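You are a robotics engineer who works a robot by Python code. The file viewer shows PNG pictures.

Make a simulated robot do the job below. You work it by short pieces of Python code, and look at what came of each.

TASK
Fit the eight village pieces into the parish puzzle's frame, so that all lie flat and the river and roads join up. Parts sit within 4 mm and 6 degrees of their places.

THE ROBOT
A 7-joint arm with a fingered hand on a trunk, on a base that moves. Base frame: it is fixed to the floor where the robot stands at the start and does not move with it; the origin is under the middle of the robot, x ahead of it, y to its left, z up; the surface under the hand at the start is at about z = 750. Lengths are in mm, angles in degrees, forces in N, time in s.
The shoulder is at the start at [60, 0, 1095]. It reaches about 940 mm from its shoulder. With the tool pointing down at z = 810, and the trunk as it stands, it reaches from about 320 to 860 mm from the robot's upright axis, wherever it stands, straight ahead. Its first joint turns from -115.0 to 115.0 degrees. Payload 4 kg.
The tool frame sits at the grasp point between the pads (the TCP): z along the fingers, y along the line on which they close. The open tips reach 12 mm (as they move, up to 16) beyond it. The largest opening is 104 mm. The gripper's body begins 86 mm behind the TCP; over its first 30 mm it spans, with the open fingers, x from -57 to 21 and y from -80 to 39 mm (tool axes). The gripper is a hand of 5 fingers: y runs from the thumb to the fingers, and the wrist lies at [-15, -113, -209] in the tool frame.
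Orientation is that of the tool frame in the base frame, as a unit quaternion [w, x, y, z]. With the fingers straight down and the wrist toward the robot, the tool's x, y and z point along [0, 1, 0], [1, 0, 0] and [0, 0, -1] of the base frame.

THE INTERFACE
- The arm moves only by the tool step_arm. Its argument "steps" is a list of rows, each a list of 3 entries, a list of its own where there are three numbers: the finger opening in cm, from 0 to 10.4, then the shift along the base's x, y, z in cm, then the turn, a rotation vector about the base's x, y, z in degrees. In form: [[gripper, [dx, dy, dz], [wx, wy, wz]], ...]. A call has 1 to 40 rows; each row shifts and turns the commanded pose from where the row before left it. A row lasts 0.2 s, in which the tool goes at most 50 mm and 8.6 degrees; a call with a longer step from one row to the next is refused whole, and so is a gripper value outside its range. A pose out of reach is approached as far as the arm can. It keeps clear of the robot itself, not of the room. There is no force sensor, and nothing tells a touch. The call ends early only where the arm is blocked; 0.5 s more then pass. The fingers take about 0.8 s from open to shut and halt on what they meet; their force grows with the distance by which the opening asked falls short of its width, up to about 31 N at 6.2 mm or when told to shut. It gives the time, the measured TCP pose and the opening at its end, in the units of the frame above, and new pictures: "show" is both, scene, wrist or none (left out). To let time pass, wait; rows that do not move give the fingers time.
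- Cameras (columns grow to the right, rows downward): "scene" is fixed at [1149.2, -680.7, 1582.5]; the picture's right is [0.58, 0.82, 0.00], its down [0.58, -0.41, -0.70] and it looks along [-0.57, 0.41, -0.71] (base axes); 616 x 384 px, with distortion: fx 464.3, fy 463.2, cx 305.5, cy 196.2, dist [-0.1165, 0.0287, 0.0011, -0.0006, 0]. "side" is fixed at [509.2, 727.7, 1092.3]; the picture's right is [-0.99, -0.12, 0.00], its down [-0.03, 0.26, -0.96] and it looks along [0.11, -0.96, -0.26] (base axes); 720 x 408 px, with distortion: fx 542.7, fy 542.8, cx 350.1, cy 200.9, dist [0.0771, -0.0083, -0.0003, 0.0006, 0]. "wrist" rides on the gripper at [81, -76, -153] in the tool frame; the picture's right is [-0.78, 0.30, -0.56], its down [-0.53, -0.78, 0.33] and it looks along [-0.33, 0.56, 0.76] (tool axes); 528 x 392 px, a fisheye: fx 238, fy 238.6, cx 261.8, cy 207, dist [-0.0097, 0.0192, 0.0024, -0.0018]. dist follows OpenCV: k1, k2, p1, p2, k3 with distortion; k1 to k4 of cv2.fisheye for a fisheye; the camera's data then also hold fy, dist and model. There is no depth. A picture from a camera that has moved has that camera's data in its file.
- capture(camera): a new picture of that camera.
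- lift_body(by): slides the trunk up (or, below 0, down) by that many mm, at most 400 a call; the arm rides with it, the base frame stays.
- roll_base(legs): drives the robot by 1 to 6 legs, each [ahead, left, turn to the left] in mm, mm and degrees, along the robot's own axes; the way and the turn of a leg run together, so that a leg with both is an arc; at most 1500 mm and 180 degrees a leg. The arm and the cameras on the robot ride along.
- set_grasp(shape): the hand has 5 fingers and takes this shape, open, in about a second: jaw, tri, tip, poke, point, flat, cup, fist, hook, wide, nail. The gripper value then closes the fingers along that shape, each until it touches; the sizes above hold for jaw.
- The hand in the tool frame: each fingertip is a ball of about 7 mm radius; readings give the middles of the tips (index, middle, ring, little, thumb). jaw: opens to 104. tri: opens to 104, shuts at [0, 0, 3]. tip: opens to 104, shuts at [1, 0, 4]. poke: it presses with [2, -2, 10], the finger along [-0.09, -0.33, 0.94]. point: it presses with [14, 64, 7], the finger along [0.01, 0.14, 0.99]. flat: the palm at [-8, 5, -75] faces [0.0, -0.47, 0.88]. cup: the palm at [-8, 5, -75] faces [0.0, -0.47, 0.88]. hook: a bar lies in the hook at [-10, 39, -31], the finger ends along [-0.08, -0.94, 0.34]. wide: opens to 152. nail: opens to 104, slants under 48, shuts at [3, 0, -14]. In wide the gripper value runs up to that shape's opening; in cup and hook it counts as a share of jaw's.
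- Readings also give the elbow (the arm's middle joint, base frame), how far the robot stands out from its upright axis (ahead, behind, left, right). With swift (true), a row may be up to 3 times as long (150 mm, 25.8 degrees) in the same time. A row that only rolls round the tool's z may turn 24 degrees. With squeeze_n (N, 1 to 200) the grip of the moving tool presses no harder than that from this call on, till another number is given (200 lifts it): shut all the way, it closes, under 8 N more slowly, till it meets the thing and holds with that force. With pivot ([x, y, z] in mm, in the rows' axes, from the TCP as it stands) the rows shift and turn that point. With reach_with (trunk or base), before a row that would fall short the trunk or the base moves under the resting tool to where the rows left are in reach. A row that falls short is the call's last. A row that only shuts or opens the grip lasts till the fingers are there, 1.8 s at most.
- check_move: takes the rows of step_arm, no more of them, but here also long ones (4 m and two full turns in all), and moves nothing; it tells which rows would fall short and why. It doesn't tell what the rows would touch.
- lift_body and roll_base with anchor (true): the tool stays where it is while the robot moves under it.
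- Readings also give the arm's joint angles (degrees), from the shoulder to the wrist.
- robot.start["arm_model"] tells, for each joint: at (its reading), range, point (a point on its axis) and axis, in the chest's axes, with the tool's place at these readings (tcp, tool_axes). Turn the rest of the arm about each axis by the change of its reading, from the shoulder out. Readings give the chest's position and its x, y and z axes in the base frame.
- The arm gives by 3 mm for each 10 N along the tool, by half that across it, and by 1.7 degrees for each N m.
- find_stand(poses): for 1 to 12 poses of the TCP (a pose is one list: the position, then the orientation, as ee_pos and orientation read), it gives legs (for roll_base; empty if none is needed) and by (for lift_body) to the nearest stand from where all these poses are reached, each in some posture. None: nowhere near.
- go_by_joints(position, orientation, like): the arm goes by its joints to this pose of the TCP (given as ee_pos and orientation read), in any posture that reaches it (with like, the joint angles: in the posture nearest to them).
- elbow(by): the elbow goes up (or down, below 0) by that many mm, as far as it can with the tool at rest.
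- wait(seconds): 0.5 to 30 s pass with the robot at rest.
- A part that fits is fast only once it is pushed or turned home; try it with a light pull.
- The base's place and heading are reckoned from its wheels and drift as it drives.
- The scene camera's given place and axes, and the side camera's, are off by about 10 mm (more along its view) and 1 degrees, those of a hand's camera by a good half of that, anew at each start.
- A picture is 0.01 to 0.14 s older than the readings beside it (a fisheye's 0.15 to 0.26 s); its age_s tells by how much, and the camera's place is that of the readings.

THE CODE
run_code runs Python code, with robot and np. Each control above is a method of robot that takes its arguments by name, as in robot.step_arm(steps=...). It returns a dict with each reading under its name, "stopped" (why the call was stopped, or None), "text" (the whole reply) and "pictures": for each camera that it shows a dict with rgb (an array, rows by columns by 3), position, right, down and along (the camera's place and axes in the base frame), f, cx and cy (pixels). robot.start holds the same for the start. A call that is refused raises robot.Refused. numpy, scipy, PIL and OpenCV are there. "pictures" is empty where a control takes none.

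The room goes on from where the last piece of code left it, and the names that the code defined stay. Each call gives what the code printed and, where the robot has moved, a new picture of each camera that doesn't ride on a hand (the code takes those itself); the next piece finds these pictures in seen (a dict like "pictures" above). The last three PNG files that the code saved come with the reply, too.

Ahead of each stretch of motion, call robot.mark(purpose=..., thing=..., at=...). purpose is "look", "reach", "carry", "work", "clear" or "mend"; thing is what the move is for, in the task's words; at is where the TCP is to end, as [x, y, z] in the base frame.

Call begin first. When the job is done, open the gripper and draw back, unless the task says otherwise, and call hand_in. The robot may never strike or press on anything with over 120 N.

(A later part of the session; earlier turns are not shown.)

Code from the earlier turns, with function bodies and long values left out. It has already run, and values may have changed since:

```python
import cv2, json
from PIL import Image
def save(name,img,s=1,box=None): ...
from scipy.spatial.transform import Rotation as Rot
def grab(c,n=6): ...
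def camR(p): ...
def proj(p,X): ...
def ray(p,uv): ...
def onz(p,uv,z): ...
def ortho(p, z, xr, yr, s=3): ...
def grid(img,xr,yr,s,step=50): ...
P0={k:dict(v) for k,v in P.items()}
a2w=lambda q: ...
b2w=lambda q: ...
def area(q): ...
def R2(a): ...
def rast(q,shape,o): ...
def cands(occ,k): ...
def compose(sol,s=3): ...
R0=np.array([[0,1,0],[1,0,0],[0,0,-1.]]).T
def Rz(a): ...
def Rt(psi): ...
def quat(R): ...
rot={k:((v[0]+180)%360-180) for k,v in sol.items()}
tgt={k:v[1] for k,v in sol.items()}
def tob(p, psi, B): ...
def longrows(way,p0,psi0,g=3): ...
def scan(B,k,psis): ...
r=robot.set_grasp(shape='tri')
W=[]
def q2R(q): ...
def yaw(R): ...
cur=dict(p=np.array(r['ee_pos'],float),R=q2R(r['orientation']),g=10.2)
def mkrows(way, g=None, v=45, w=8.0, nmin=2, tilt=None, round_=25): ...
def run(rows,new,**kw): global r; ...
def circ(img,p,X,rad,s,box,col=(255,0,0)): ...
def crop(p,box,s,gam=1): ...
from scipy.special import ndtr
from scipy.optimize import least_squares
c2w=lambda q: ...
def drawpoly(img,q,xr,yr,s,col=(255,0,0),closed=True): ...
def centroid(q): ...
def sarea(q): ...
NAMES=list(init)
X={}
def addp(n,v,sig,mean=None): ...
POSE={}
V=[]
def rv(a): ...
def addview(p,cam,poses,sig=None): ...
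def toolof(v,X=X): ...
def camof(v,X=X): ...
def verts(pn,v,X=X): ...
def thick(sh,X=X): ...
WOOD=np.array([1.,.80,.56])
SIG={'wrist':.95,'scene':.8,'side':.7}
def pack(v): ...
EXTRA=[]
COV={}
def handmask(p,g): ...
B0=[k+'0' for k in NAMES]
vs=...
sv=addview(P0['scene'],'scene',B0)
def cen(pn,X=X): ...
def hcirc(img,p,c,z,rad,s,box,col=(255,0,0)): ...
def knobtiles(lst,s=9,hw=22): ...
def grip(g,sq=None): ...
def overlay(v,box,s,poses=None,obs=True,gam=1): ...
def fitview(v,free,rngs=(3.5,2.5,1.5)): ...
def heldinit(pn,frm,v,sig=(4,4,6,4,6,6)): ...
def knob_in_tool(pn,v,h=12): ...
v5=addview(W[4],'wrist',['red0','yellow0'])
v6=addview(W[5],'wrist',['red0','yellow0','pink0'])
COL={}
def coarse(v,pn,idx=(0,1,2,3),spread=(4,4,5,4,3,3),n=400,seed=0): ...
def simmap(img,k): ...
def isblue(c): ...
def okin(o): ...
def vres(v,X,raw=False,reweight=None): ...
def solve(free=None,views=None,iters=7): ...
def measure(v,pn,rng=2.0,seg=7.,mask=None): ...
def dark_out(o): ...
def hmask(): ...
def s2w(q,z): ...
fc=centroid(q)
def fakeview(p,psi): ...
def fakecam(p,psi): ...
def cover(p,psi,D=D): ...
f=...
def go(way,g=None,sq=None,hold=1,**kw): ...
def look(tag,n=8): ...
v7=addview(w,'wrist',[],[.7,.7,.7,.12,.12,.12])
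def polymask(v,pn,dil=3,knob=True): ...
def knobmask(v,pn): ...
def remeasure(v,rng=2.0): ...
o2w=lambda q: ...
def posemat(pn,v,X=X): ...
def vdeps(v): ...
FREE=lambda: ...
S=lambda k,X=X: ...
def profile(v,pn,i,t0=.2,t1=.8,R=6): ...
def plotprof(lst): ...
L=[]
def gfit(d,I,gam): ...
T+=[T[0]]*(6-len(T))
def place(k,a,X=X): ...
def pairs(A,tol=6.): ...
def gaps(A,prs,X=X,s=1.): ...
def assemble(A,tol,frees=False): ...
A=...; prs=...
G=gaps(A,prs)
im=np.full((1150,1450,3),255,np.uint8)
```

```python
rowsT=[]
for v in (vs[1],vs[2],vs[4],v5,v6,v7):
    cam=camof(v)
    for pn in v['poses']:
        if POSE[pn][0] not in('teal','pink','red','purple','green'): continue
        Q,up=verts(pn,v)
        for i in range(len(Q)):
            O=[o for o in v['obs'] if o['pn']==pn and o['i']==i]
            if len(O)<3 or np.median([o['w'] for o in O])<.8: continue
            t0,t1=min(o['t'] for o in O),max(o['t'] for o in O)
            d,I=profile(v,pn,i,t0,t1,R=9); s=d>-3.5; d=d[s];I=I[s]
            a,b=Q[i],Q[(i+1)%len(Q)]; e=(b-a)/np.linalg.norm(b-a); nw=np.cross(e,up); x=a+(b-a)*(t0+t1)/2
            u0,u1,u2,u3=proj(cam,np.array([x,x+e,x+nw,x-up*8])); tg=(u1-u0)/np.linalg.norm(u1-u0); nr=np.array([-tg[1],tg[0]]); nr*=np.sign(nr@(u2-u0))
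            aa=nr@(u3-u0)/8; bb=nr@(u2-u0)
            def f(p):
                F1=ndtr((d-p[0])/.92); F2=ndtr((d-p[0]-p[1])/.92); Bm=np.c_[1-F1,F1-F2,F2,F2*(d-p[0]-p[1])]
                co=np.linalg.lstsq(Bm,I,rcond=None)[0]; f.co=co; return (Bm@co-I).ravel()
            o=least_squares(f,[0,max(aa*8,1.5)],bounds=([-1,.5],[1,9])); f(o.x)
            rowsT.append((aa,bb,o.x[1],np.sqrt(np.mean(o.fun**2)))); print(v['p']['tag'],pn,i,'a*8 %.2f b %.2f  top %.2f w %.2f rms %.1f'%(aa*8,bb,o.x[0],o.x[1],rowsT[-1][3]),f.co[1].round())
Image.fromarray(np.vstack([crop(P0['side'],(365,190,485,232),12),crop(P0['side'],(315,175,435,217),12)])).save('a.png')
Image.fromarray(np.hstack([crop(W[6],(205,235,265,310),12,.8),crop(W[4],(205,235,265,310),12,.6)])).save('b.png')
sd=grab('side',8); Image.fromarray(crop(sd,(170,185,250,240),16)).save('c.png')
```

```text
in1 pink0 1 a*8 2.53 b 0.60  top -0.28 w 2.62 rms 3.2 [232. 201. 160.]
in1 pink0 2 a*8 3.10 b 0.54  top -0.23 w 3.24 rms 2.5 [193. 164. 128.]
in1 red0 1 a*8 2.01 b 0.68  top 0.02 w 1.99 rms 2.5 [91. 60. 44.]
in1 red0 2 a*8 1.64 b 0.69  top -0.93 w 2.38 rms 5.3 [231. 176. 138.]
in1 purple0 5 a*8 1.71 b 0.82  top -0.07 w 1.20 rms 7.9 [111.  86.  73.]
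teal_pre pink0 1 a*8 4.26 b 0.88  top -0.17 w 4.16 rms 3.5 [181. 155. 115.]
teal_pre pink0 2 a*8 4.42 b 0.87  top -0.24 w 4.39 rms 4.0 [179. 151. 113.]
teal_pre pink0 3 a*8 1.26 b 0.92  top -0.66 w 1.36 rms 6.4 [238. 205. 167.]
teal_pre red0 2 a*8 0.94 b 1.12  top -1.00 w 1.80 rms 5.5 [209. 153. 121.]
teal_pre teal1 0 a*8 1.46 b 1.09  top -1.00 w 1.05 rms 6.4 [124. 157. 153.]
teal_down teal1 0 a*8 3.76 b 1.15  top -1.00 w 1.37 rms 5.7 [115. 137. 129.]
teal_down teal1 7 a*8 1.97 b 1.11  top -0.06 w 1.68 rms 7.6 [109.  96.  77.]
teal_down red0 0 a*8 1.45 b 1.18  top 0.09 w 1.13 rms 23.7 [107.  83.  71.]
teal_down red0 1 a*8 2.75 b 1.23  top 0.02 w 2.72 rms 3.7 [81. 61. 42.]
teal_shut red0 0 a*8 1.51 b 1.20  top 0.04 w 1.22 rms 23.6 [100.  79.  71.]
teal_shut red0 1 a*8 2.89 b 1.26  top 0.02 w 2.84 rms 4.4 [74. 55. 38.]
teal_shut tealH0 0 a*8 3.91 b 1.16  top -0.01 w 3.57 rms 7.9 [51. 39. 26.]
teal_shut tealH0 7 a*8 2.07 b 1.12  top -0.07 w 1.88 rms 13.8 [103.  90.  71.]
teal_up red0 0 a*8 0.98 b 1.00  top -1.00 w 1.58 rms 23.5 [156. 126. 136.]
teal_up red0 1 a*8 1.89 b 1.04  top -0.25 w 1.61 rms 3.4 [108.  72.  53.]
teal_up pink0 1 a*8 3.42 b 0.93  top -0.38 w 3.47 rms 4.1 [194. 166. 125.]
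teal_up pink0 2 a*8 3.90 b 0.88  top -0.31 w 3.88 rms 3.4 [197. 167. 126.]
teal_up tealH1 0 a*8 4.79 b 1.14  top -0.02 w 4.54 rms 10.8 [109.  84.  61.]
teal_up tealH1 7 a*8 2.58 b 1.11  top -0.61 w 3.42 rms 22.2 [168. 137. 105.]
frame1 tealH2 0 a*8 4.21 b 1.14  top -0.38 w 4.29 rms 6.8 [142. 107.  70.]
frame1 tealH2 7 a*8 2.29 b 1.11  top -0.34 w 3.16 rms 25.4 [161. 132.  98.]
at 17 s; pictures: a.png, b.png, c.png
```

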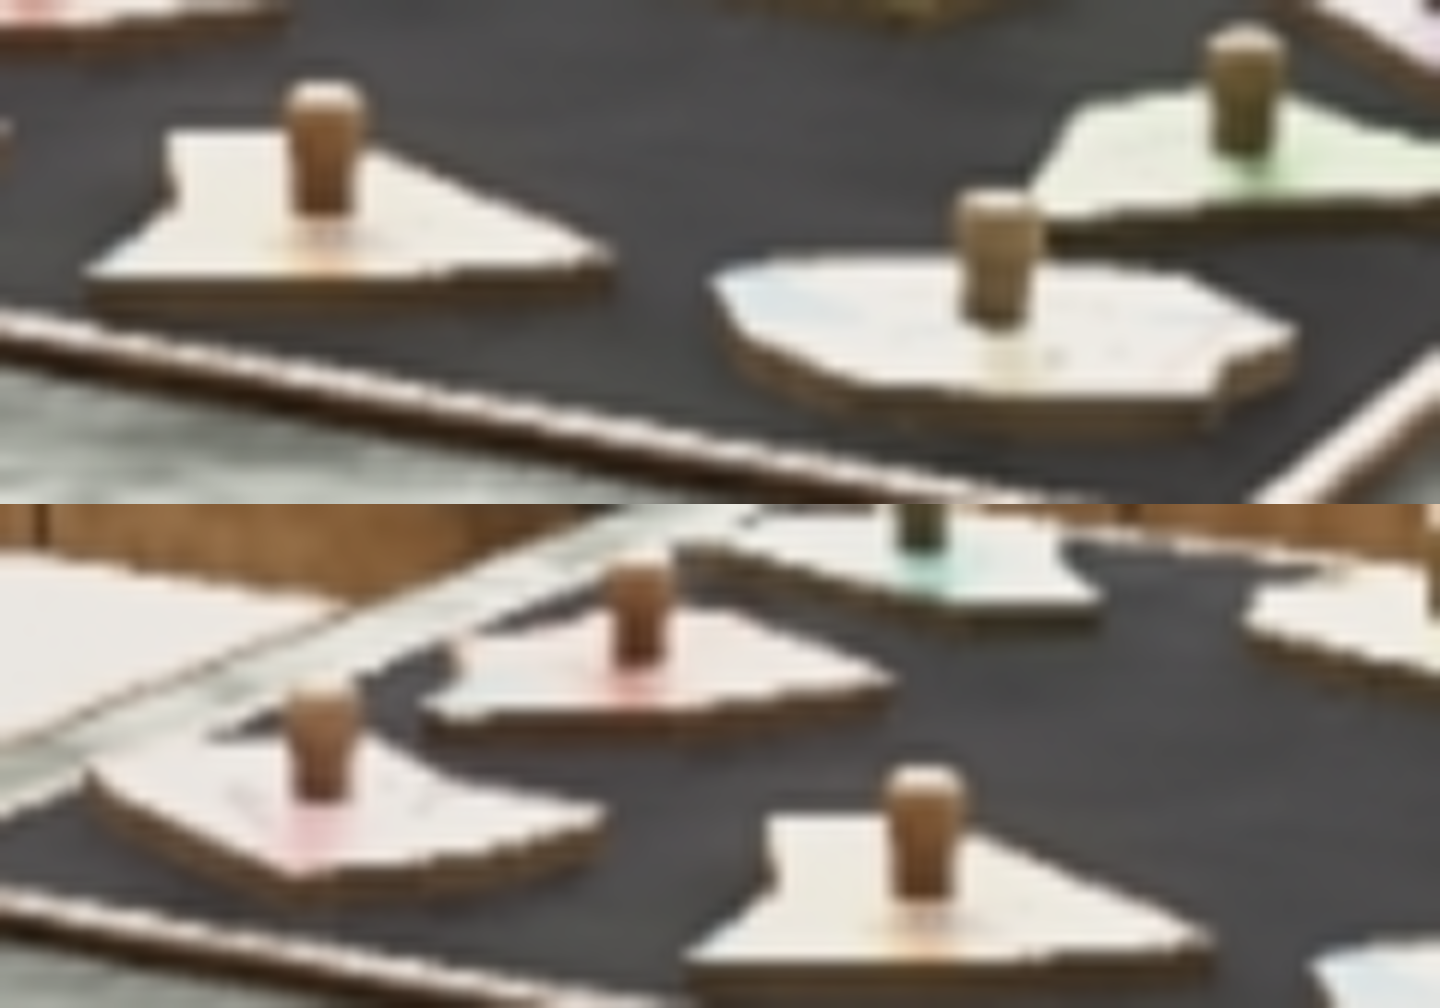

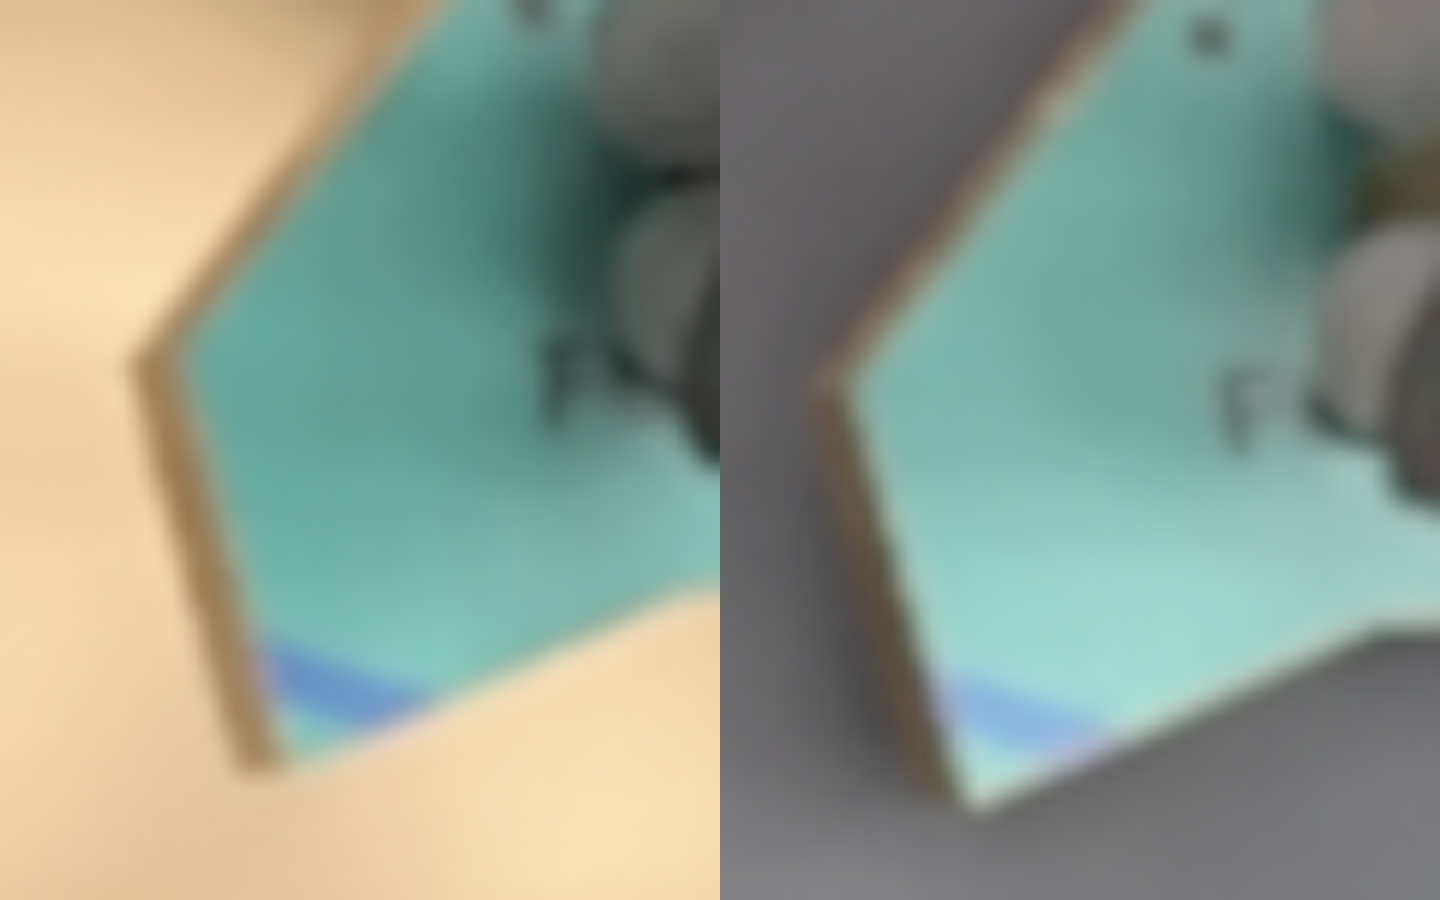

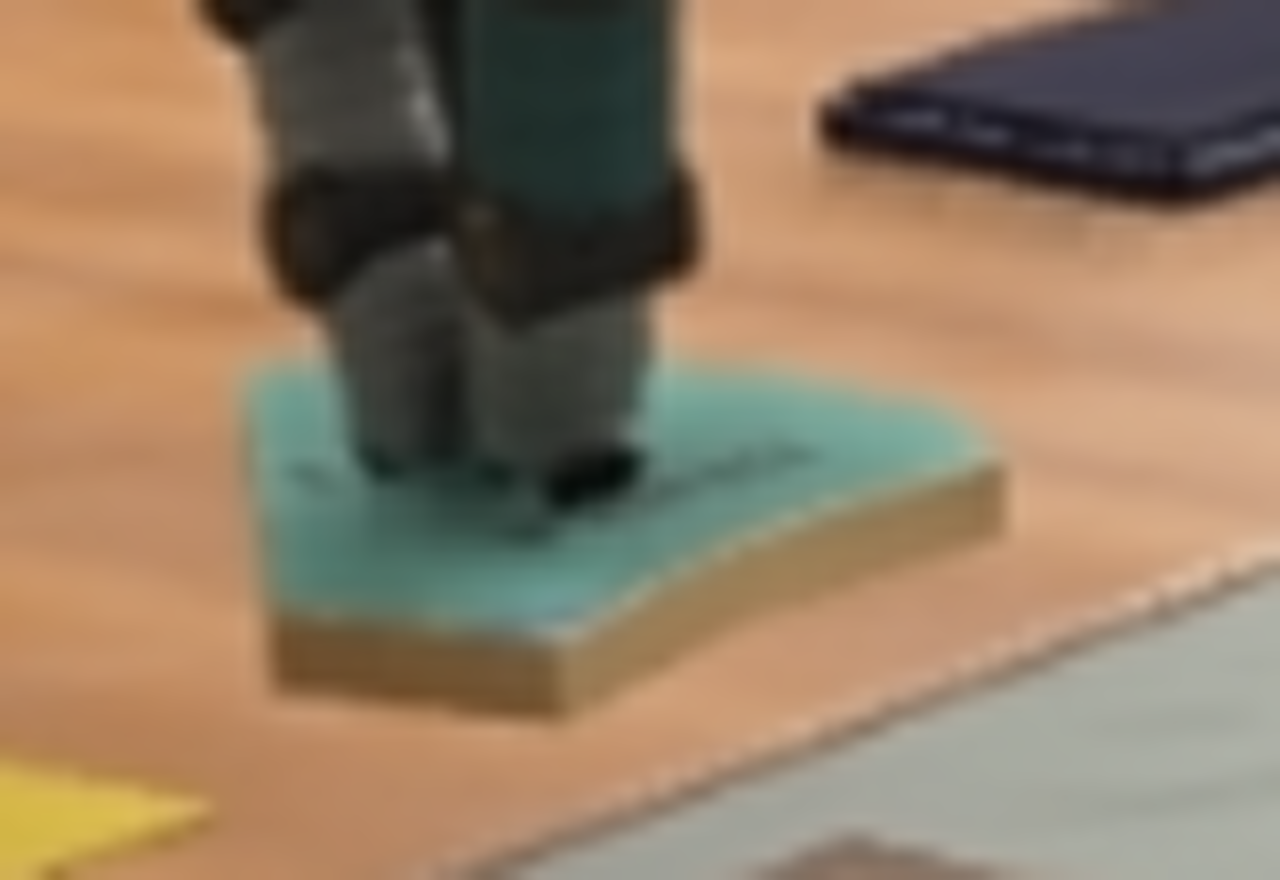

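```python
X['th'][0]=7.9; X['dp'][0]=7.3
for k in NAMES: addp('A'+k,A[k],[10,10,10])
addp('gap',[.4,.4],[1,1])
PRS=pairs(A,3)
def tile(X):
    B_={k:X['A'+k] for k in NAMES}; wall=np.array([p[2]=='pocket' for p in PRS])
    return np.r_[((gaps(B_,PRS,X)-np.where(wall,X['gap'][1],X['gap'][0])[:,None])/.15).ravel(),(X['gap'][0]-X['gap'][1])/.3]
EXTRA[:]=[(tile,{'gap','Spocket'}|{'A'+k for k in NAMES}|{'S'+k for k in NAMES})]
def fullsolve(n=1,iters=4,show=True):
    for _ in range(n):
        for v in V: remeasure(v,1.5)
        c=solve(FREE(),iters=iters)
    if show:
        for n in ('zb','zf','gap','Cwrist','Ppocket'): print(n,X[n].round(2),COV[n].round(2))
fullsolve(2)
def psitilt(R):
    ps=yaw(R); ps=cur['psi']+(ps-cur['psi']+180)%360-180
    return ps,Rot.from_matrix(R@Rt(ps).T).as_rotvec(degrees=True)
def goal(k,off=(0,0),a=None):
    a=X['A'+k] if a is None else a; f=X['Ppocket']; return f[:2]+R2(f[2])@a[:2]+np.array(off),a[2]+f[2]
def ztop(): return X['zf'][0]-X['dp'][0]+X['th'][0]
def handfor(hn,xy,th,z):
    a=X['P'+hn]; M=rv([a[4],a[5],0])@Rz(a[2]); Rh=Rz(th)@M.T
    return np.r_[xy,z]-Rh@np.array([a[0],a[1],a[3]]),Rh@R0
def cmdfor(v,p,R,gain=1.):
    t,Ra=toolof(v); c=v['p']['cmd']
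    Rc=Rot.from_rotvec(Rot.from_matrix(c['R']@Ra.T).as_rotvec()*gain).as_matrix()@R
    ps,tl=psitilt(Rc); return p+(c['p']-t)*gain,ps,tl
xy,th=goal('teal'); print(xy,th)
inw=np.array([-.77,-.64])
p,R=handfor('tealH2',xy+2*inw,th,X['zf'][0]+X['th'][0]+5); pc,ps,tl=cmdfor(v7,p,R,.5); print(pc,ps,tl)
go([(pc+[0,0,25],ps),(pc,ps)],tilt=tl,v=35,hold=2); print(r['fingertips'])
w=look('teal_hover')
def heldview(w,k,prev,others,sig=(.7,.7,.7,.12,.12,.12),co=True):
    v=addview(w,'wrist',[],list(sig)); v['mask']=hmask(); v['filt']=okin
    hn=k+'H%d'%v['id']; addp('P'+hn,X['P'+prev],(3,3,4,3,4,4)); POSE[hn]=(k,'held'); v['poses']=[hn]; v['hn']=hn
    if co: coarse(v,hn,idx=(0,1,2),spread=(1,1,1.5,1,1,1),n=60)
    fitview(v,['P'+hn],(3,2,1.5)); v['poses']+=others
    if others: fitview(v,['V%d'%v['id']],(4,2.5,1.5))
    return v
def report(v,k,a=None):
    t,R=posemat(v['hn'],v); xy,th=goal(k,a=a); Q,up=verts(v['hn'],v)
    print('piece - goal',(t[:2]-xy).round(2),'yaw',round((np.degrees(np.arctan2(R[1,0],R[0,0]))-th+180)%360-180,2),'height over seat',round(t[2]-ztop(),2),'corners',(Q[:,2]-ztop()).min().round(2),(Q[:,2]-ztop()).max().round(2),'tool-cmd',(toolof(v)[0]-v['p']['cmd']['p']).round(2))
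v8=heldview(w,'teal','tealH2',['pocket','outer']); report(v8,'teal')
Image.fromarray(overlay(v8,(100,130,400,392),4.5)).save('a.png')
```

```text
zb [763.08] [1.02]
zf [765.58] [1.09]
gap [0.28 0.41] [0.15 0.16]
Cwrist [ 6.67 -8.21 -2.03  0.    0.09  0.16] [0.83 0.8  1.08 0.08 0.07 0.08]
Ppocket [7.8978e+02 3.8120e+01 1.3000e-01] [1.29 1.47 0.38]
[853.95486459 108.77276794] -26.286970144772777
[853.90684899 113.54606135 796.01482391] -54.21657294559043 [-8.34475493e-01  1.13418293e+00 -2.21939020e-14]
t 18.8 stopped None pos [856.5, 112.4, 795.1] err [ 2.59 -1.15 -0.91] rot err [-0.06 -0.22  0.11] w 4.4 J [-67.0, 92.5, -75.2, 40.8, 44.7, 62.1, 69.1]
[[8.2, 3.1, 4.0], [-9.8, 11.4, 4.0], [-25.0, -3.6, -65.5], [-37.2, -6.5, -71.7], [-1.1, -9.6, 2.8]]
coarse tealH9 [  4.9  -7.2  26.6 -17.5   1.4  -0.1] -71.3
teal_hover n 33 med 0.088
   PtealH9 [  4.18  -6.22  27.59 -17.32   2.27  -0.94] +- [0.19 0.22 0.15 0.41 0.67 0.26]
teal_hover n 111 med 0.073
   V9 [ 0.43 -1.05 -0.64  0.05  0.18 -0.09] +- [0.11 0.06 0.08 0.09 0.06 0.03]
piece - goal [ 0.13 -3.18] yaw -0.25 height over seat 11.49 corners 10.65 12.59 tool-cmd [ 3.1  -0.66 -1.18]
at 19 s; pictures: scene, side, a.png
```

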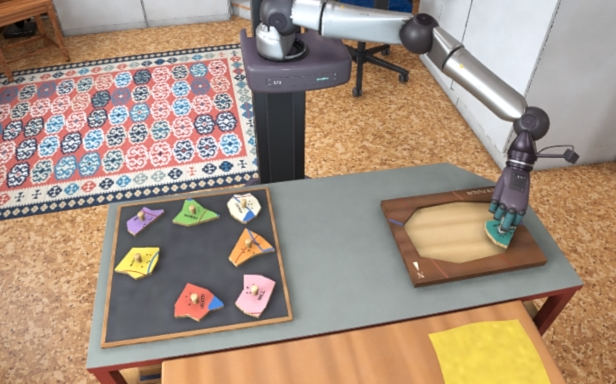

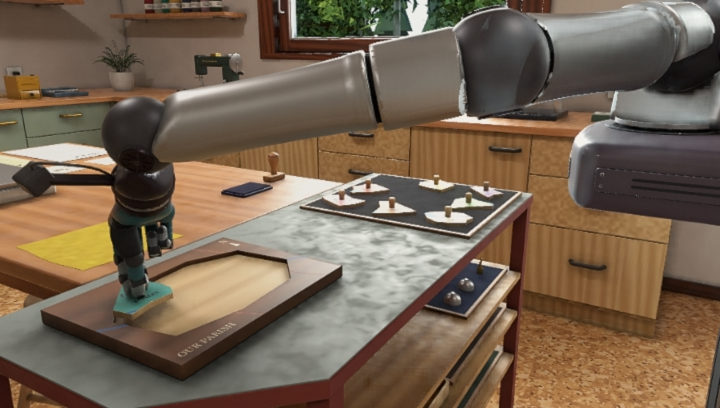

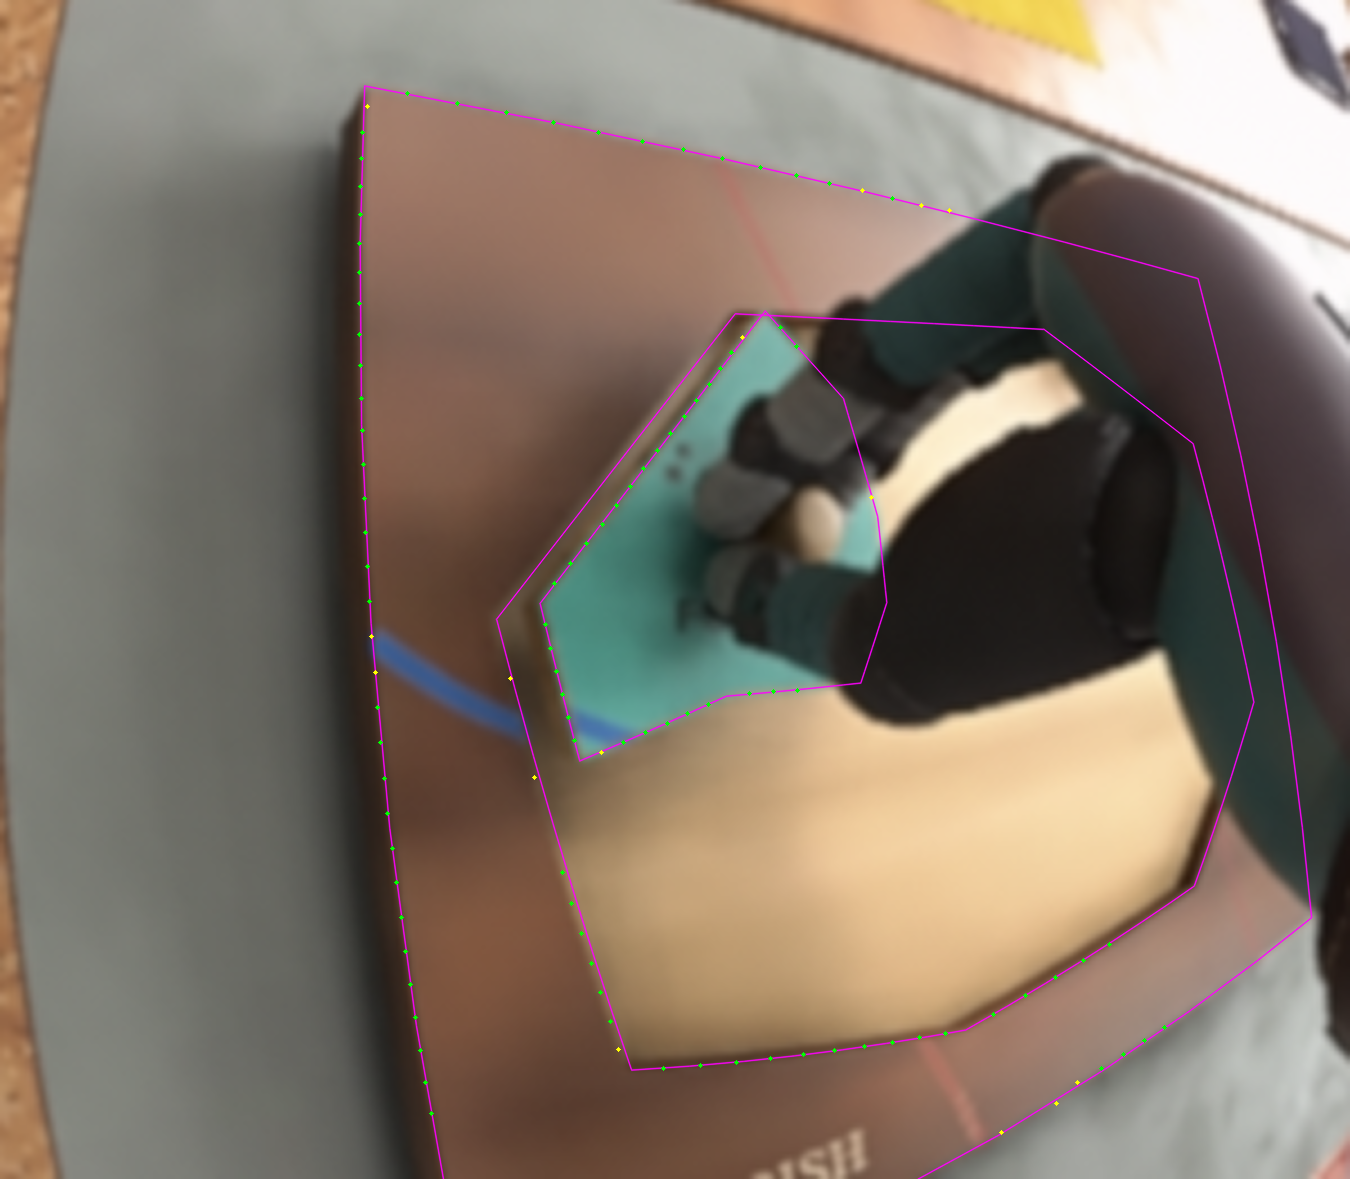

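```python
fullsolve(1); report(v8,'teal')
def edgeres(v,pn):
    e=vres(v,X,True); i0=0
    for p2,pk in v['pk'].items():
        n=len(pk[0])
        if p2==pn: return {int(i):(int((pk[0]==i).sum()),round(float(np.median(e[i0:i0+n][pk[0]==i])),2)) for i in sorted(set(pk[0]))}
        i0+=n
for v in (v7,v8,sv,vs[3]): print(v['p'].get('tag'),edgeres(v,'pocket'),edgeres(v,'outer'))
T=plotprof([(v7,'pocket',i) for i in (6,7,0,5)]+[(v8,'pocket',5)])
d,I=profile(v8,'pocket',6,.55,.9); im=np.full((300,480,3),255,np.uint8)
for x in range(-6,7): cv2.line(im,(240+x*40,0),(240+x*40,300),(200,200,200) if x else (0,0,0),1)
for c,col in enumerate([(255,0,0),(0,160,0),(0,0,255)]):
    for a,b in zip(d,I[:,c]): cv2.circle(im,(int(240+a*40),int(290-b*1.1)),1,col,-1)
T.append(im); Image.fromarray(np.vstack([np.hstack(T[:3]),np.hstack(T[3:])])).save('a.png')
print(S('pocket').round(1))
Image.fromarray(np.hstack([crop(W[6],(55,215,135,375),8,.8),crop(W[7],(195,215,275,375),8,.8)])).save('b.png')
```

```text
zb [763.08] [0.95]
zf [765.58] [1.01]
gap [0.34 0.43] [0.15 0.16]
Cwrist [ 6.68 -8.01 -2.17  0.05  0.14  0.23] [0.79 0.76 1.01 0.07 0.07 0.07]
Ppocket [7.8949e+02 3.8610e+01 1.6000e-01] [1.16 1.34 0.37]
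piece - goal [ 0.21 -3.24] yaw -0.06 height over seat 11.82 corners 11.02 12.78 tool-cmd [ 2.85 -0.15 -0.87]
frame1 {0: (13, -0.24), 1: (12, 0.03), 2: (12, -0.02), 3: (7, 0.02), 4: (4, 0.06), 5: (2, 0.03), 6: (13, 0.04), 7: (12, 0.01)} {0: (6, -0.31), 1: (10, 0.04), 2: (27, 0.04), 3: (21, -0.12)}
teal_hover {0: (9, 0.3), 1: (10, -0.02), 2: (5, 0.11)} {0: (7, 0.16), 2: (15, -0.05), 3: (32, 0.02)}
None {0: (4, -0.1), 1: (4, 0.01), 2: (5, 0.05), 3: (3, -0.03), 4: (4, -0.34), 5: (5, -0.2), 6: (6, -0.07), 7: (3, -0.29)} {0: (16, -0.04), 1: (12, 0.04), 2: (19, -0.09), 3: (11, -0.01)}
None {0: (3, -0.15), 1: (2, 0.03), 2: (4, -0.06), 3: (3, -0.1), 4: (4, -0.36), 5: (2, 0.03), 6: (4, 0.11), 7: (3, 0.15)} {0: (11, -0.01), 1: (11, -0.25), 2: (10, 0.09), 3: (9, -0.09)}
[[  74.7  117.7]
 [ -14.   140.5]
 [ -69.4   66.4]
 [-108.4  -34.9]
 [ -85.6 -106.7]
 [   4.3 -136. ]
 [  67.8  -79.3]
 [ 108.9   31.9]]
at 19 s; pictures: a.png, b.png
```

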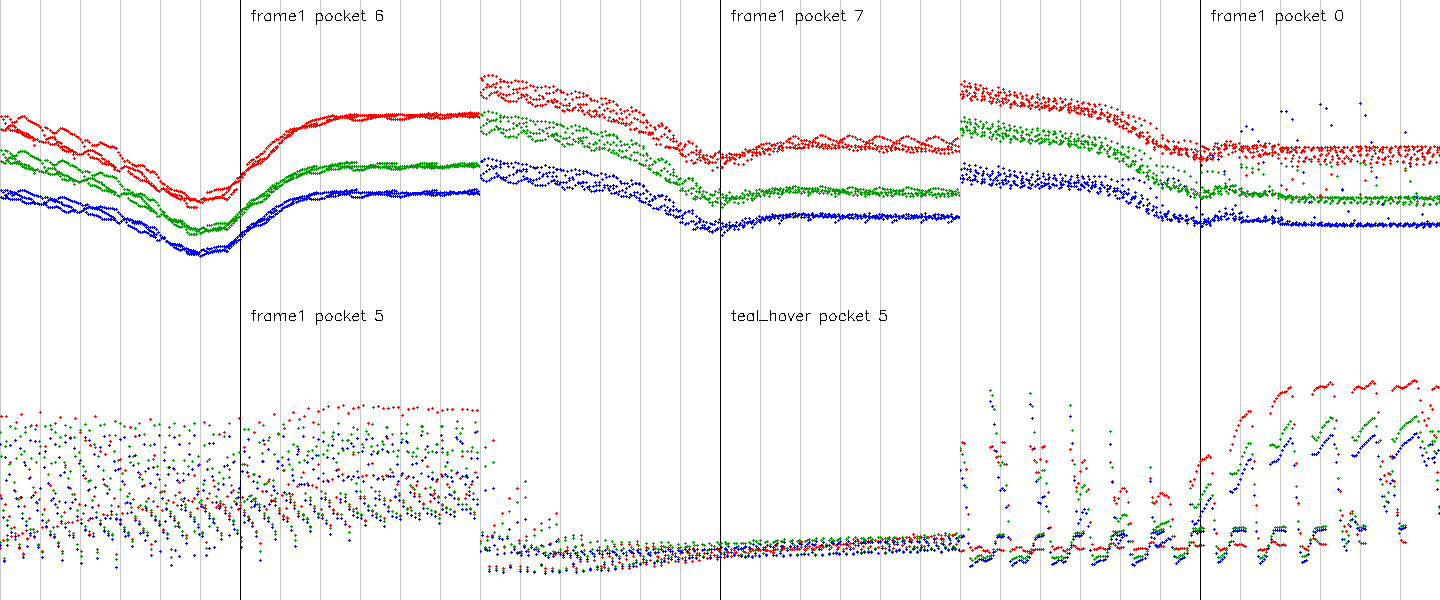

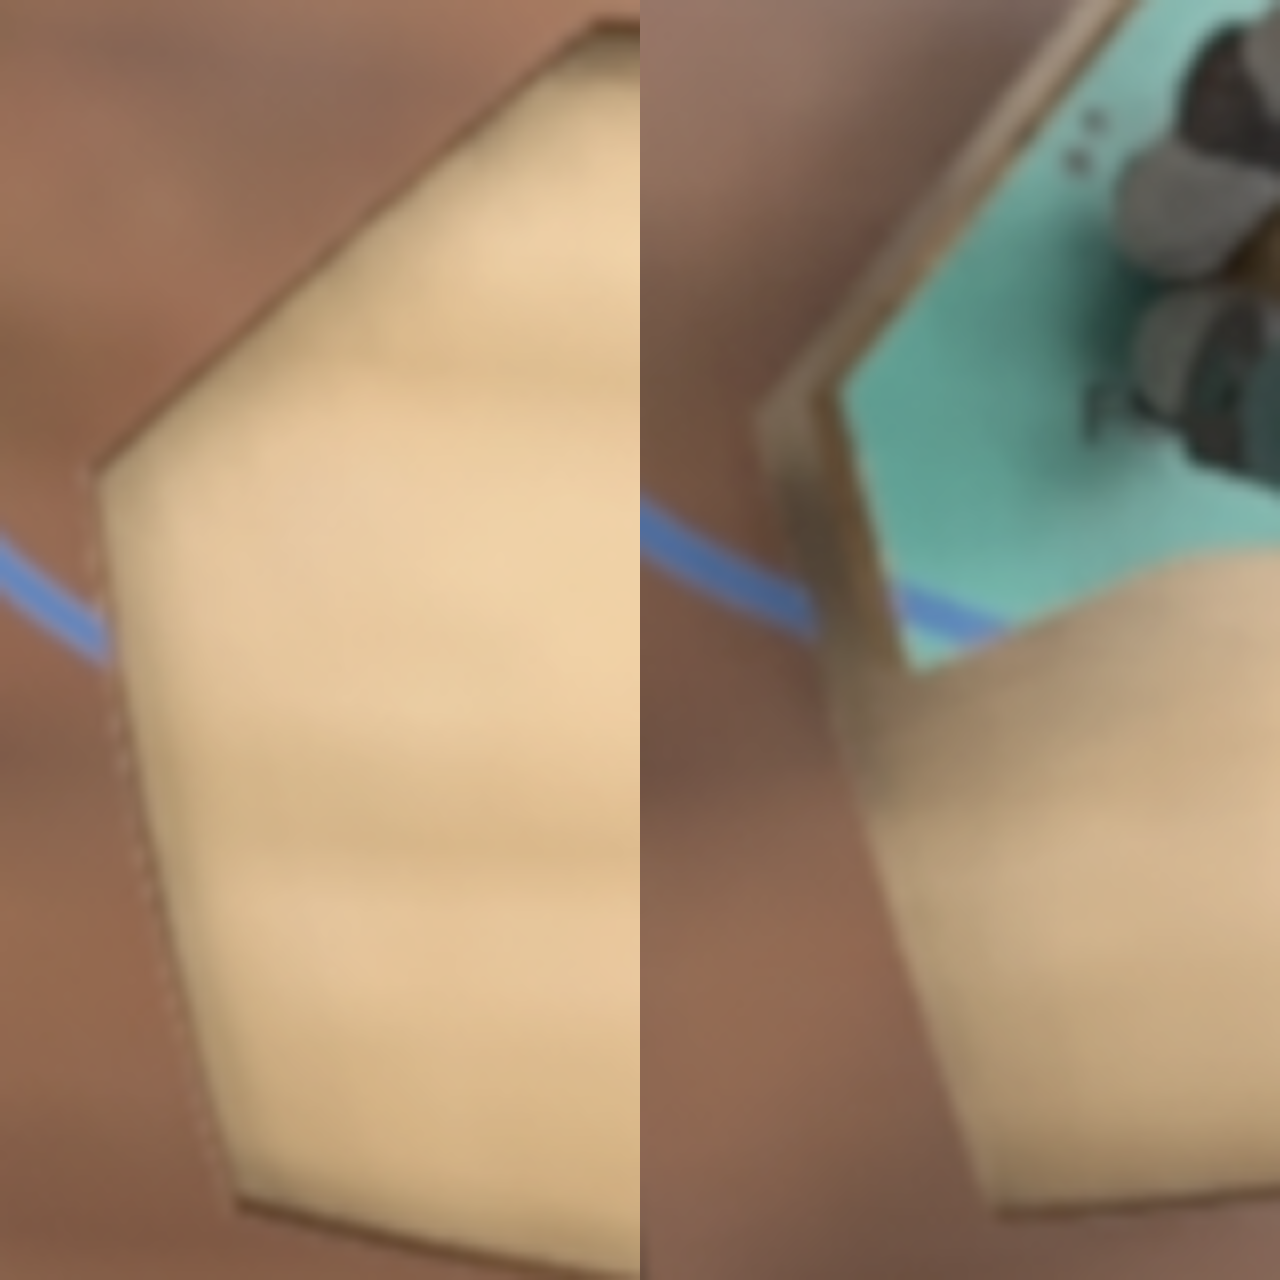

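```python
def fitprof(d,I,ds,w,wide,sg,sh):
    F1=ndtr((d[None]-ds[:,None])/sg); cols=[1-F1]; pri=[]
    if wide or w<.15: F2=F1; w_=0; cols.append(F1); side=None
    else: F2=ndtr((d[None]-ds[:,None]-w)/sg); w_=w; cols+=[F2,F1-F2]; side=2
    grad=None
    if sh=='pocket' and not wide:
        cols.append(F2*(np.exp(-np.maximum(d[None]-ds[:,None]-w_,0)/3.5)-.3)); grad=len(cols)-1
    Bm=np.stack(cols,-1); m=len(cols)
    A_=np.einsum('kni,knj->kij',Bm,Bm)+1e-6*np.eye(m); y=np.einsum('kni,nc->kic',Bm,I)
    AA=np.einsum('kij,cd->kicjd',A_,np.eye(3)).reshape(-1,3*m,3*m); yy=y.reshape(-1,3*m).copy()
    def hp(hue,s0,ss,sp):
        hn=hue/np.linalg.norm(hue); return (np.eye(3)-np.outer(hn,hn))*(6/sp)**2+np.outer(hn,hn)*(6/(ss*np.linalg.norm(hue)))**2,hue*s0
    if side: pri.append((side,)+(hp(np.array([1,.62,.42]),75.,30.,8.) if sh in('pocket','outer') else hp(WOOD,160.,55.,8.)))
    if grad: pri.append((grad,)+hp(np.array([1,.88,.72]),-60.,15.,3.))
    for j,Pm,mu in pri: AA[:,3*j:3*j+3,3*j:3*j+3]+=Pm; yy[:,3*j:3*j+3]+=Pm@mu
    co=np.linalg.solve(AA,yy[...,None])[...,0].reshape(-1,m,3)
    ex=sum(np.einsum('ki,ij,kj->k',co[:,j]-mu,Pm,co[:,j]-mu) for j,Pm,mu in pri)
    return ((np.einsum('kni,kic->knc',Bm,co)-I[None])**2).sum((1,2))+ex,co
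def measure(v,pn,rng=2.0,seg=7.,mask=None):
    cam=camof(v); img=v['p']['f32']; H,Wd=img.shape[:2]; sh=POSE[pn][0]
    Q,up=verts(pn,v); n=len(Q); out=[]; sg=SIG[v['cam']]; th=thick(sh)
    ds=np.arange(-rng,rng+.01,.1)
    if POSE[pn][1]=='held': seg=5.
    for i in range(n):
        a,b=Q[i],Q[(i+1)%n]; e=b-a; L=np.linalg.norm(e); nw=np.cross(e/L,up)*(-1 if sh=='pocket' else 1)
        ua,ub=proj(cam,np.array([a,b])); Lp=np.linalg.norm(ub-ua); m=2.2/Lp
        if Lp<6.5: continue
        ns=max(1,int(round((Lp-4.4)/seg))); hl=(Lp-4.4)/ns/2
        for s in range(ns):
            t=m+(1-2*m)*(s+.5)/ns; x=a+e*t
            u0,u1,u2,u3=proj(cam,np.array([x,x+e/L*.5,x+nw*.5,x-up*th]))
            if not(8<u0[0]<Wd-9 and 8<u0[1]<H-9): continue
            if v['cam']=='wrist' and np.hypot(u0[0]-261.8,u0[1]-207)>252: continue
            tg=(u1-u0)/np.linalg.norm(u1-u0); nr=np.array([-tg[1],tg[0]]); nr*=np.sign(nr@(u2-u0))
            w=max(0.,nr@(u3-u0)); wide=w>4.5
            lo=-2.0-rng; hi=2.0+rng+w+(1.5 if sh=='pocket' else 0)
            if wide: hi=min(2.0+rng,w-1.5)
            Rr=int(max(hi,-lo)+hl+2); xs=np.arange(max(0,int(u0[0])-Rr),min(Wd,int(u0[0])+Rr+1)); ys=np.arange(max(0,int(u0[1])-Rr),min(H,int(u0[1])+Rr+1))
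            gx,gy=np.meshgrid(xs,ys); dx=gx-u0[0];dy=gy-u0[1]; d=dx*nr[0]+dy*nr[1]; al=dx*tg[0]+dy*tg[1]
            sel=(np.abs(al)<=hl)&(d>=lo)&(d<=hi); n0=sel.sum()
            if mask is not None: sel&=mask[gy,gx]==0
            if sel.sum()<max(10,.6*n0) or (sel&(d<-1.8)).sum()<3 or (sel&(d>1.5+(0 if wide else w))).sum()<3: continue
            I=img[gy[sel],gx[sel]]; d=d[sel]
            E,co=fitprof(d,I,ds,w,wide,sg,sh); j=E.argmin()
            if j==0 or j==len(ds)-1: continue
            cv_=E[j-1]+E[j+1]-2*E[j]; dl=ds[j]-.1*(E[j+1]-E[j-1])/(2*cv_)
            rms=np.sqrt(E[j]/I.size); sd=np.sqrt(2*max(rms,2.5)**2/(cv_/.01))
            sd=np.sqrt(.12**2+(3*sd)**2)
            if sd>.7: continue
            out.append(dict(pn=pn,i=i,t=t,uv=u0+dl*nr,nr=nr,sd=sd,w=w,wide=wide,rms=rms,dl=dl,cin=co[j,0],cout=co[j,1],co=co[j]))
    return out
fullsolve(2); report(v8,'teal')
for v in (v7,v8): print(v['p'].get('tag'),edgeres(v,'pocket'),edgeres(v,'outer'))
def target(v,k,off,h,a=None,dth=0):
    xy,th=goal(k,off,a); p,R=handfor(v['hn'],xy,th+dth,ztop()+h); return cmdfor(v,p,R)
pc,ps,tl=target(v8,'teal',(-1.2,-2.0),1.5); print(pc-cur['p'],ps-cur['psi'],tl)
go([(np.r_[pc[:2],cur['p'][2]-2],ps),(pc,ps)],tilt=tl,v=6,round_=2,hold=2); print(r['fingertips'])
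w=look('teal_low'); v9=heldview(w,'teal',v8['hn'],['pocket','outer']); report(v9,'teal')
Image.fromarray(overlay(v9,(170,170,350,340),7)).save('a.png')
```

```text
zb [763.05] [0.95]
zf [765.35] [1.01]
gap [0.53 0.71] [0.15 0.16]
Cwrist [ 6.63 -7.94 -2.19  0.06  0.16  0.21] [0.79 0.76 1.01 0.07 0.07 0.07]
Ppocket [7.8964e+02 3.8630e+01 1.6000e-01] [1.16 1.34 0.37]
piece - goal [-0.08 -3.21] yaw -0.15 height over seat 12.04 corners 11.19 13.08 tool-cmd [ 2.81  0.05 -0.91]
frame1 {0: (12, 0.03), 1: (12, -0.01), 2: (12, 0.01), 3: (7, 0.01), 4: (4, 0.03), 5: (2, -0.02), 6: (13, 0.03), 7: (12, 0.02)} {0: (6, -0.27), 1: (10, 0.01), 2: (27, 0.02), 3: (21, -0.04)}
teal_hover {0: (7, 0.19), 1: (10, 0.0), 2: (5, 0.05)} {0: (8, 0.09), 2: (15, -0.04), 3: (32, 0.01)}
[ -0.75096257   1.16965239 -10.58998903] 0.1592132992091706 [-6.59947090e-01  2.44115577e+00  1.14353836e-14]
t 20.1 stopped None pos [854.8, 114.8, 786.4] err [1.64 0.08 0.98] rot err [ 0.03 -0.12  0.06] w 4.4 J [-65.7, 93.3, -74.7, 38.1, 44.5, 63.5, 69.7]
[[8.2, 3.1, 4.0], [-9.8, 11.4, 4.0], [-25.0, -3.6, -65.5], [-37.2, -6.5, -71.7], [-1.1, -9.6, 2.8]]
coarse tealH10 [  4.7  -6.8  27.4 -17.3   2.3  -0.8] -72.7
teal_low n 34 med 0.106
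   PtealH10 [  3.09  -4.91  27.39 -14.81   2.11   1.08] +- [0.2  0.23 0.14 0.44 0.66 0.28]
teal_low n 108 med 0.075
   V10 [1.73 0.43 0.21 0.03 0.02 0.03] +- [0.1  0.05 0.08 0.09 0.06 0.03]
piece - goal [-0.69  0.71] yaw -0.4 height over seat 4.15 corners 2.36 5.94 tool-cmd [ 2.9   1.12 -0.68]
at 20 s; pictures: scene, side, a.png
```

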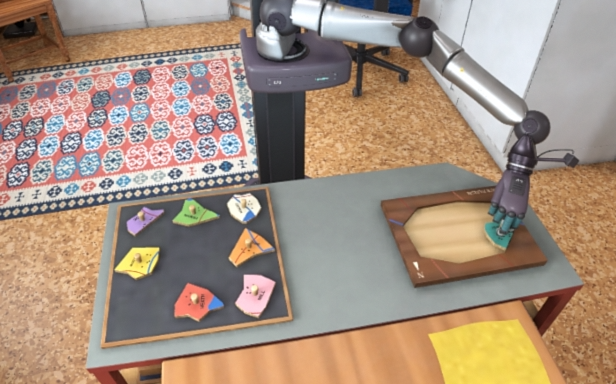

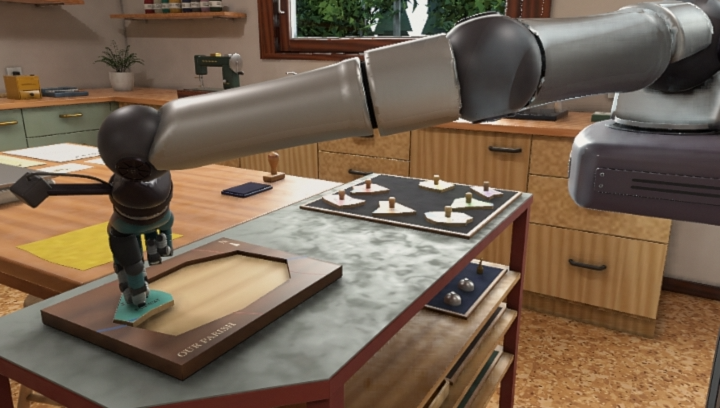

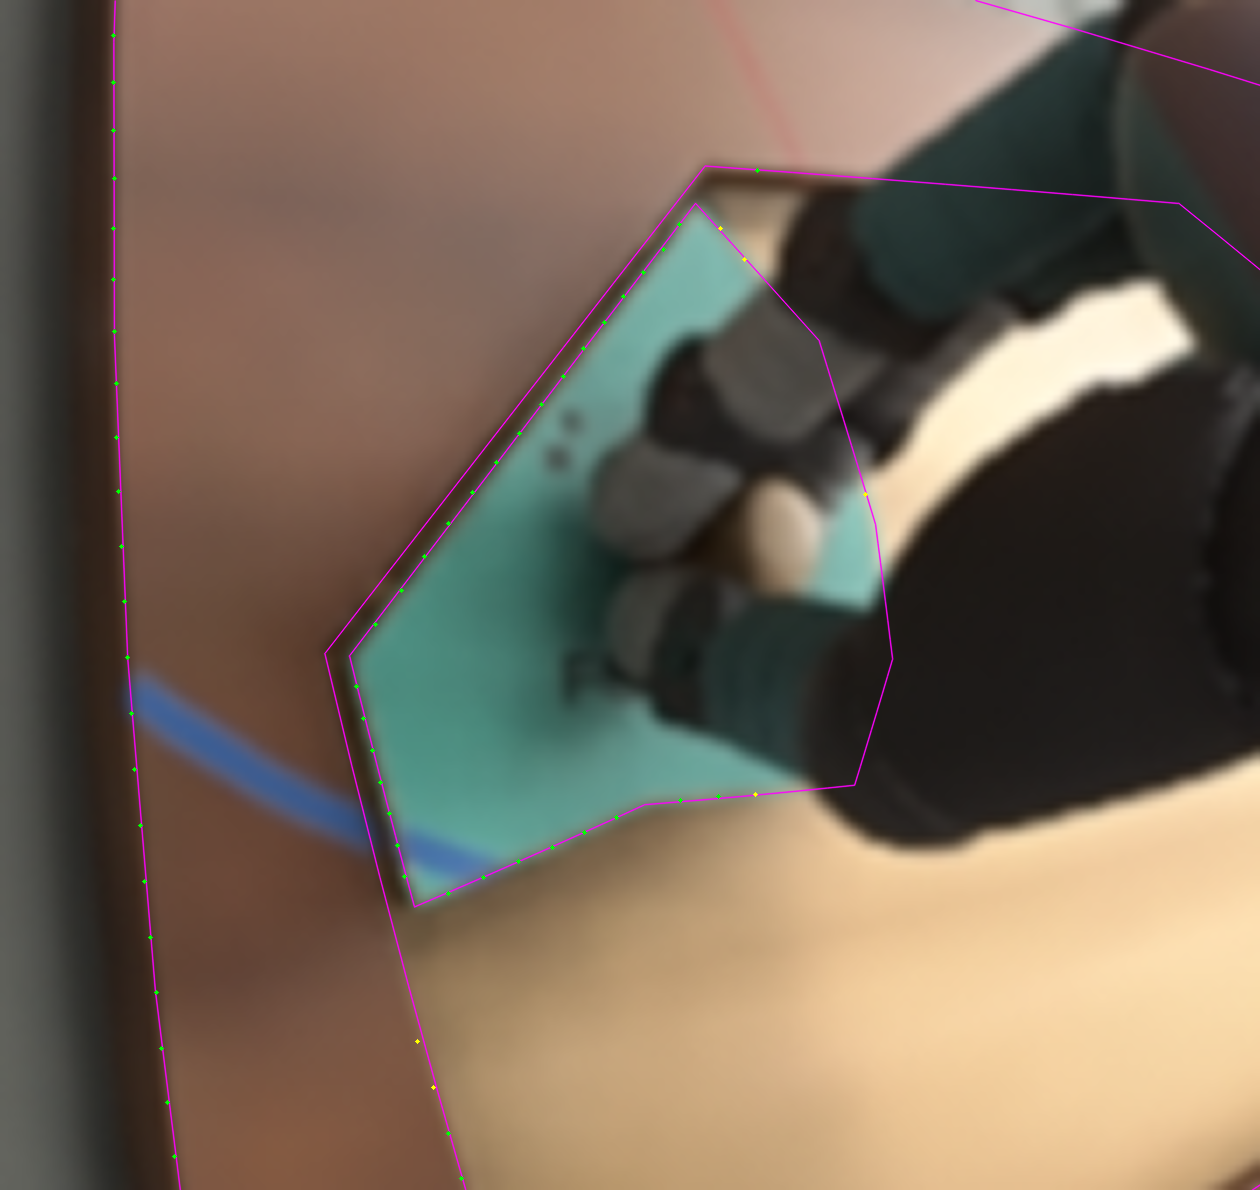

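```python
RHO=[.45]
def fitprof(d,I,ds,w,wide,sg,sh,b=1.,cam='wrist'):
    D=d[None]-ds[:,None]; F1=ndtr(D/sg); rim=sh in COL and RHO[0]>0 and cam!='side'
    F0=ndtr((D+RHO[0]*b)/sg) if rim else F1
    cols=[1-F0]; pri=[]
    if wide or w<.15: F2=F1; w_=0; cols.append(F1); side=None
    else: F2=ndtr((D-w)/sg); w_=w; cols+=[F2,F1-F2]; side=2
    def hp(hue,s0,ss,sp):
        hn=hue/np.linalg.norm(hue); return (np.eye(3)-np.outer(hn,hn))*(6/sp)**2+np.outer(hn,hn)*(6/(ss*np.linalg.norm(hue)))**2,hue*s0
    if side: pri.append((side,)+(hp(np.array([1,.62,.42]),75.,30.,8.) if sh in('pocket','outer') else hp(WOOD,140.,70.,8.)))
    if sh=='pocket' and not wide:
        cols.append(F2*(np.exp(-np.maximum(D-w_,0)/3.5)-.3)); pri.append((len(cols)-1,)+hp(np.array([1,.88,.72]),-60.,15.,3.))
    if rim:
        ins=I[d<-1.8].mean(0); il=1. if isblue(ins) else np.clip(ins.sum()/COL[sh].sum(),.4,1.1)
        cols.append(F0-F1); pri.append((len(cols)-1,)+hp(np.array([1,.86,.67]),235.*il,5.,4.))
    Bm=np.stack(cols,-1); m=len(cols)
    A_=np.einsum('kni,knj->kij',Bm,Bm)+1e-6*np.eye(m); y=np.einsum('kni,nc->kic',Bm,I)
    AA=np.einsum('kij,cd->kicjd',A_,np.eye(3)).reshape(-1,3*m,3*m); yy=y.reshape(-1,3*m).copy()
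    for j,Pm,mu in pri: AA[:,3*j:3*j+3,3*j:3*j+3]+=Pm; yy[:,3*j:3*j+3]+=Pm@mu
    co=np.linalg.solve(AA,yy[...,None])[...,0].reshape(-1,m,3)
    ex=sum(np.einsum('ki,ij,kj->k',co[:,j]-mu,Pm,co[:,j]-mu) for j,Pm,mu in pri)
    return ((np.einsum('kni,kic->knc',Bm,co)-I[None])**2).sum((1,2))+ex,co
def measure(v,pn,rng=2.0,seg=7.,mask=None):
    cam=camof(v); img=v['p']['f32']; H,Wd=img.shape[:2]; sh=POSE[pn][0]
    Q,up=verts(pn,v); n=len(Q); out=[]; sg=SIG[v['cam']]; th=thick(sh)
    ds=np.arange(-rng,rng+.01,.1)
    if POSE[pn][1]=='held': seg=5.
    for i in range(n):
        a,b=Q[i],Q[(i+1)%n]; e=b-a; L=np.linalg.norm(e); nw=np.cross(e/L,up)*(-1 if sh=='pocket' else 1)
        ua,ub=proj(cam,np.array([a,b])); Lp=np.linalg.norm(ub-ua); m=2.2/Lp
        if Lp<6.5: continue
        ns=max(1,int(round((Lp-4.4)/seg))); hl=(Lp-4.4)/ns/2
        for s in range(ns):
            t=m+(1-2*m)*(s+.5)/ns; x=a+e*t
            u0,u1,u2,u3=proj(cam,np.array([x,x+e/L*.5,x+nw*.5,x-up*th]))
            if not(8<u0[0]<Wd-9 and 8<u0[1]<H-9): continue
            if v['cam']=='wrist' and np.hypot(u0[0]-261.8,u0[1]-207)>252: continue
            tg=(u1-u0)/np.linalg.norm(u1-u0); nr=np.array([-tg[1],tg[0]]); nr*=np.sign(nr@(u2-u0))
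            w=max(0.,nr@(u3-u0)); wide=w>4.5
            lo=-2.0-rng; hi=2.0+rng+w+(1.5 if sh=='pocket' else 0)
            if wide: hi=min(2.0+rng,w-1.5)
            Rr=int(max(hi,-lo)+hl+2); xs=np.arange(max(0,int(u0[0])-Rr),min(Wd,int(u0[0])+Rr+1)); ys=np.arange(max(0,int(u0[1])-Rr),min(H,int(u0[1])+Rr+1))
            gx,gy=np.meshgrid(xs,ys); dx=gx-u0[0];dy=gy-u0[1]; d=dx*nr[0]+dy*nr[1]; al=dx*tg[0]+dy*tg[1]
            sel=(np.abs(al)<=hl)&(d>=lo)&(d<=hi); n0=sel.sum()
            if mask is not None: sel&=mask[gy,gx]==0
            if sel.sum()<max(10,.6*n0) or (sel&(d<-1.8)).sum()<3 or (sel&(d>1.5+(0 if wide else w))).sum()<3: continue
            I=img[gy[sel],gx[sel]]; d=d[sel]
            E,co=fitprof(d,I,ds,w,wide,sg,sh,2*nr@(u2-u0),v['cam']); j=E.argmin()
            if j==0 or j==len(ds)-1: continue
            cv_=E[j-1]+E[j+1]-2*E[j]; dl=ds[j]-.1*(E[j+1]-E[j-1])/(2*cv_)
            rms=np.sqrt(E[j]/I.size); sd=np.sqrt(2*max(rms,2.5)**2/(cv_/.01))
            sd=np.sqrt(.12**2+(3*sd)**2)
            if sd>.7: continue
            out.append(dict(pn=pn,i=i,t=t,uv=u0+dl*nr,nr=nr,sd=sd,w=w,wide=wide,rms=rms,dl=dl,cin=co[j,0],cout=co[j,1],co=co[j]))
    return out
v5['hn']='tealH0'; v6['hn']='tealH1'; v7['hn']='tealH2'
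keep={n:X[n].copy() for n in X}
for rho in (0,.3,.5,.7,1.):
    RHO[0]=rho; out=[]
    for v in (v5,v6,v7,v8,v9):
        for rng in (2,1.5): remeasure(v,rng); solve(['P'+v['hn']],[v])
        out.append(X['P'+v['hn']][3])
    O=[o for v in (vs[1],vs[2],v6) for pn in v['poses'] if POSE[pn][0] in COL for o in measure(v,pn,1.5,mask=v['mask']) if okin(o)]
    print(rho,np.round(out,2),'rms',np.mean([o['rms'] for o in O]).round(3),len(O))
for n in keep: X[n][:]=keep[n]
a,b=[W[i]['f32'] for i in (7,8)]
Image.fromarray(np.hstack([crop(W[i],(225,200,305,300),6) for i in (6,7,8)])).save('a.png')
sd=grab('side',8); sc=grab('scene',8)
Image.fromarray(crop(sd,(90,270,200,350),12)).save('b.png'); Image.fromarray(crop(sc,(465,205,535,265),14)).save('c.png')
```

```text
0 [-17.76 -16.41 -17.52 -17.28 -14.77] rms 4.851 370
0.3 [-17.27 -15.43 -15.99 -15.94 -14.41] rms 4.898 371
0.5 [-17.01 -14.89 -15.26 -14.98 -13.91] rms 5.122 370
0.7 [-16.45 -14.38 -14.39 -14.12 -13.28] rms 5.451 369
1.0 [-15.53 -13.59 -12.99 -12.6  -12.32] rms 5.986 371
at 20 s; pictures: a.png, b.png, c.png
```

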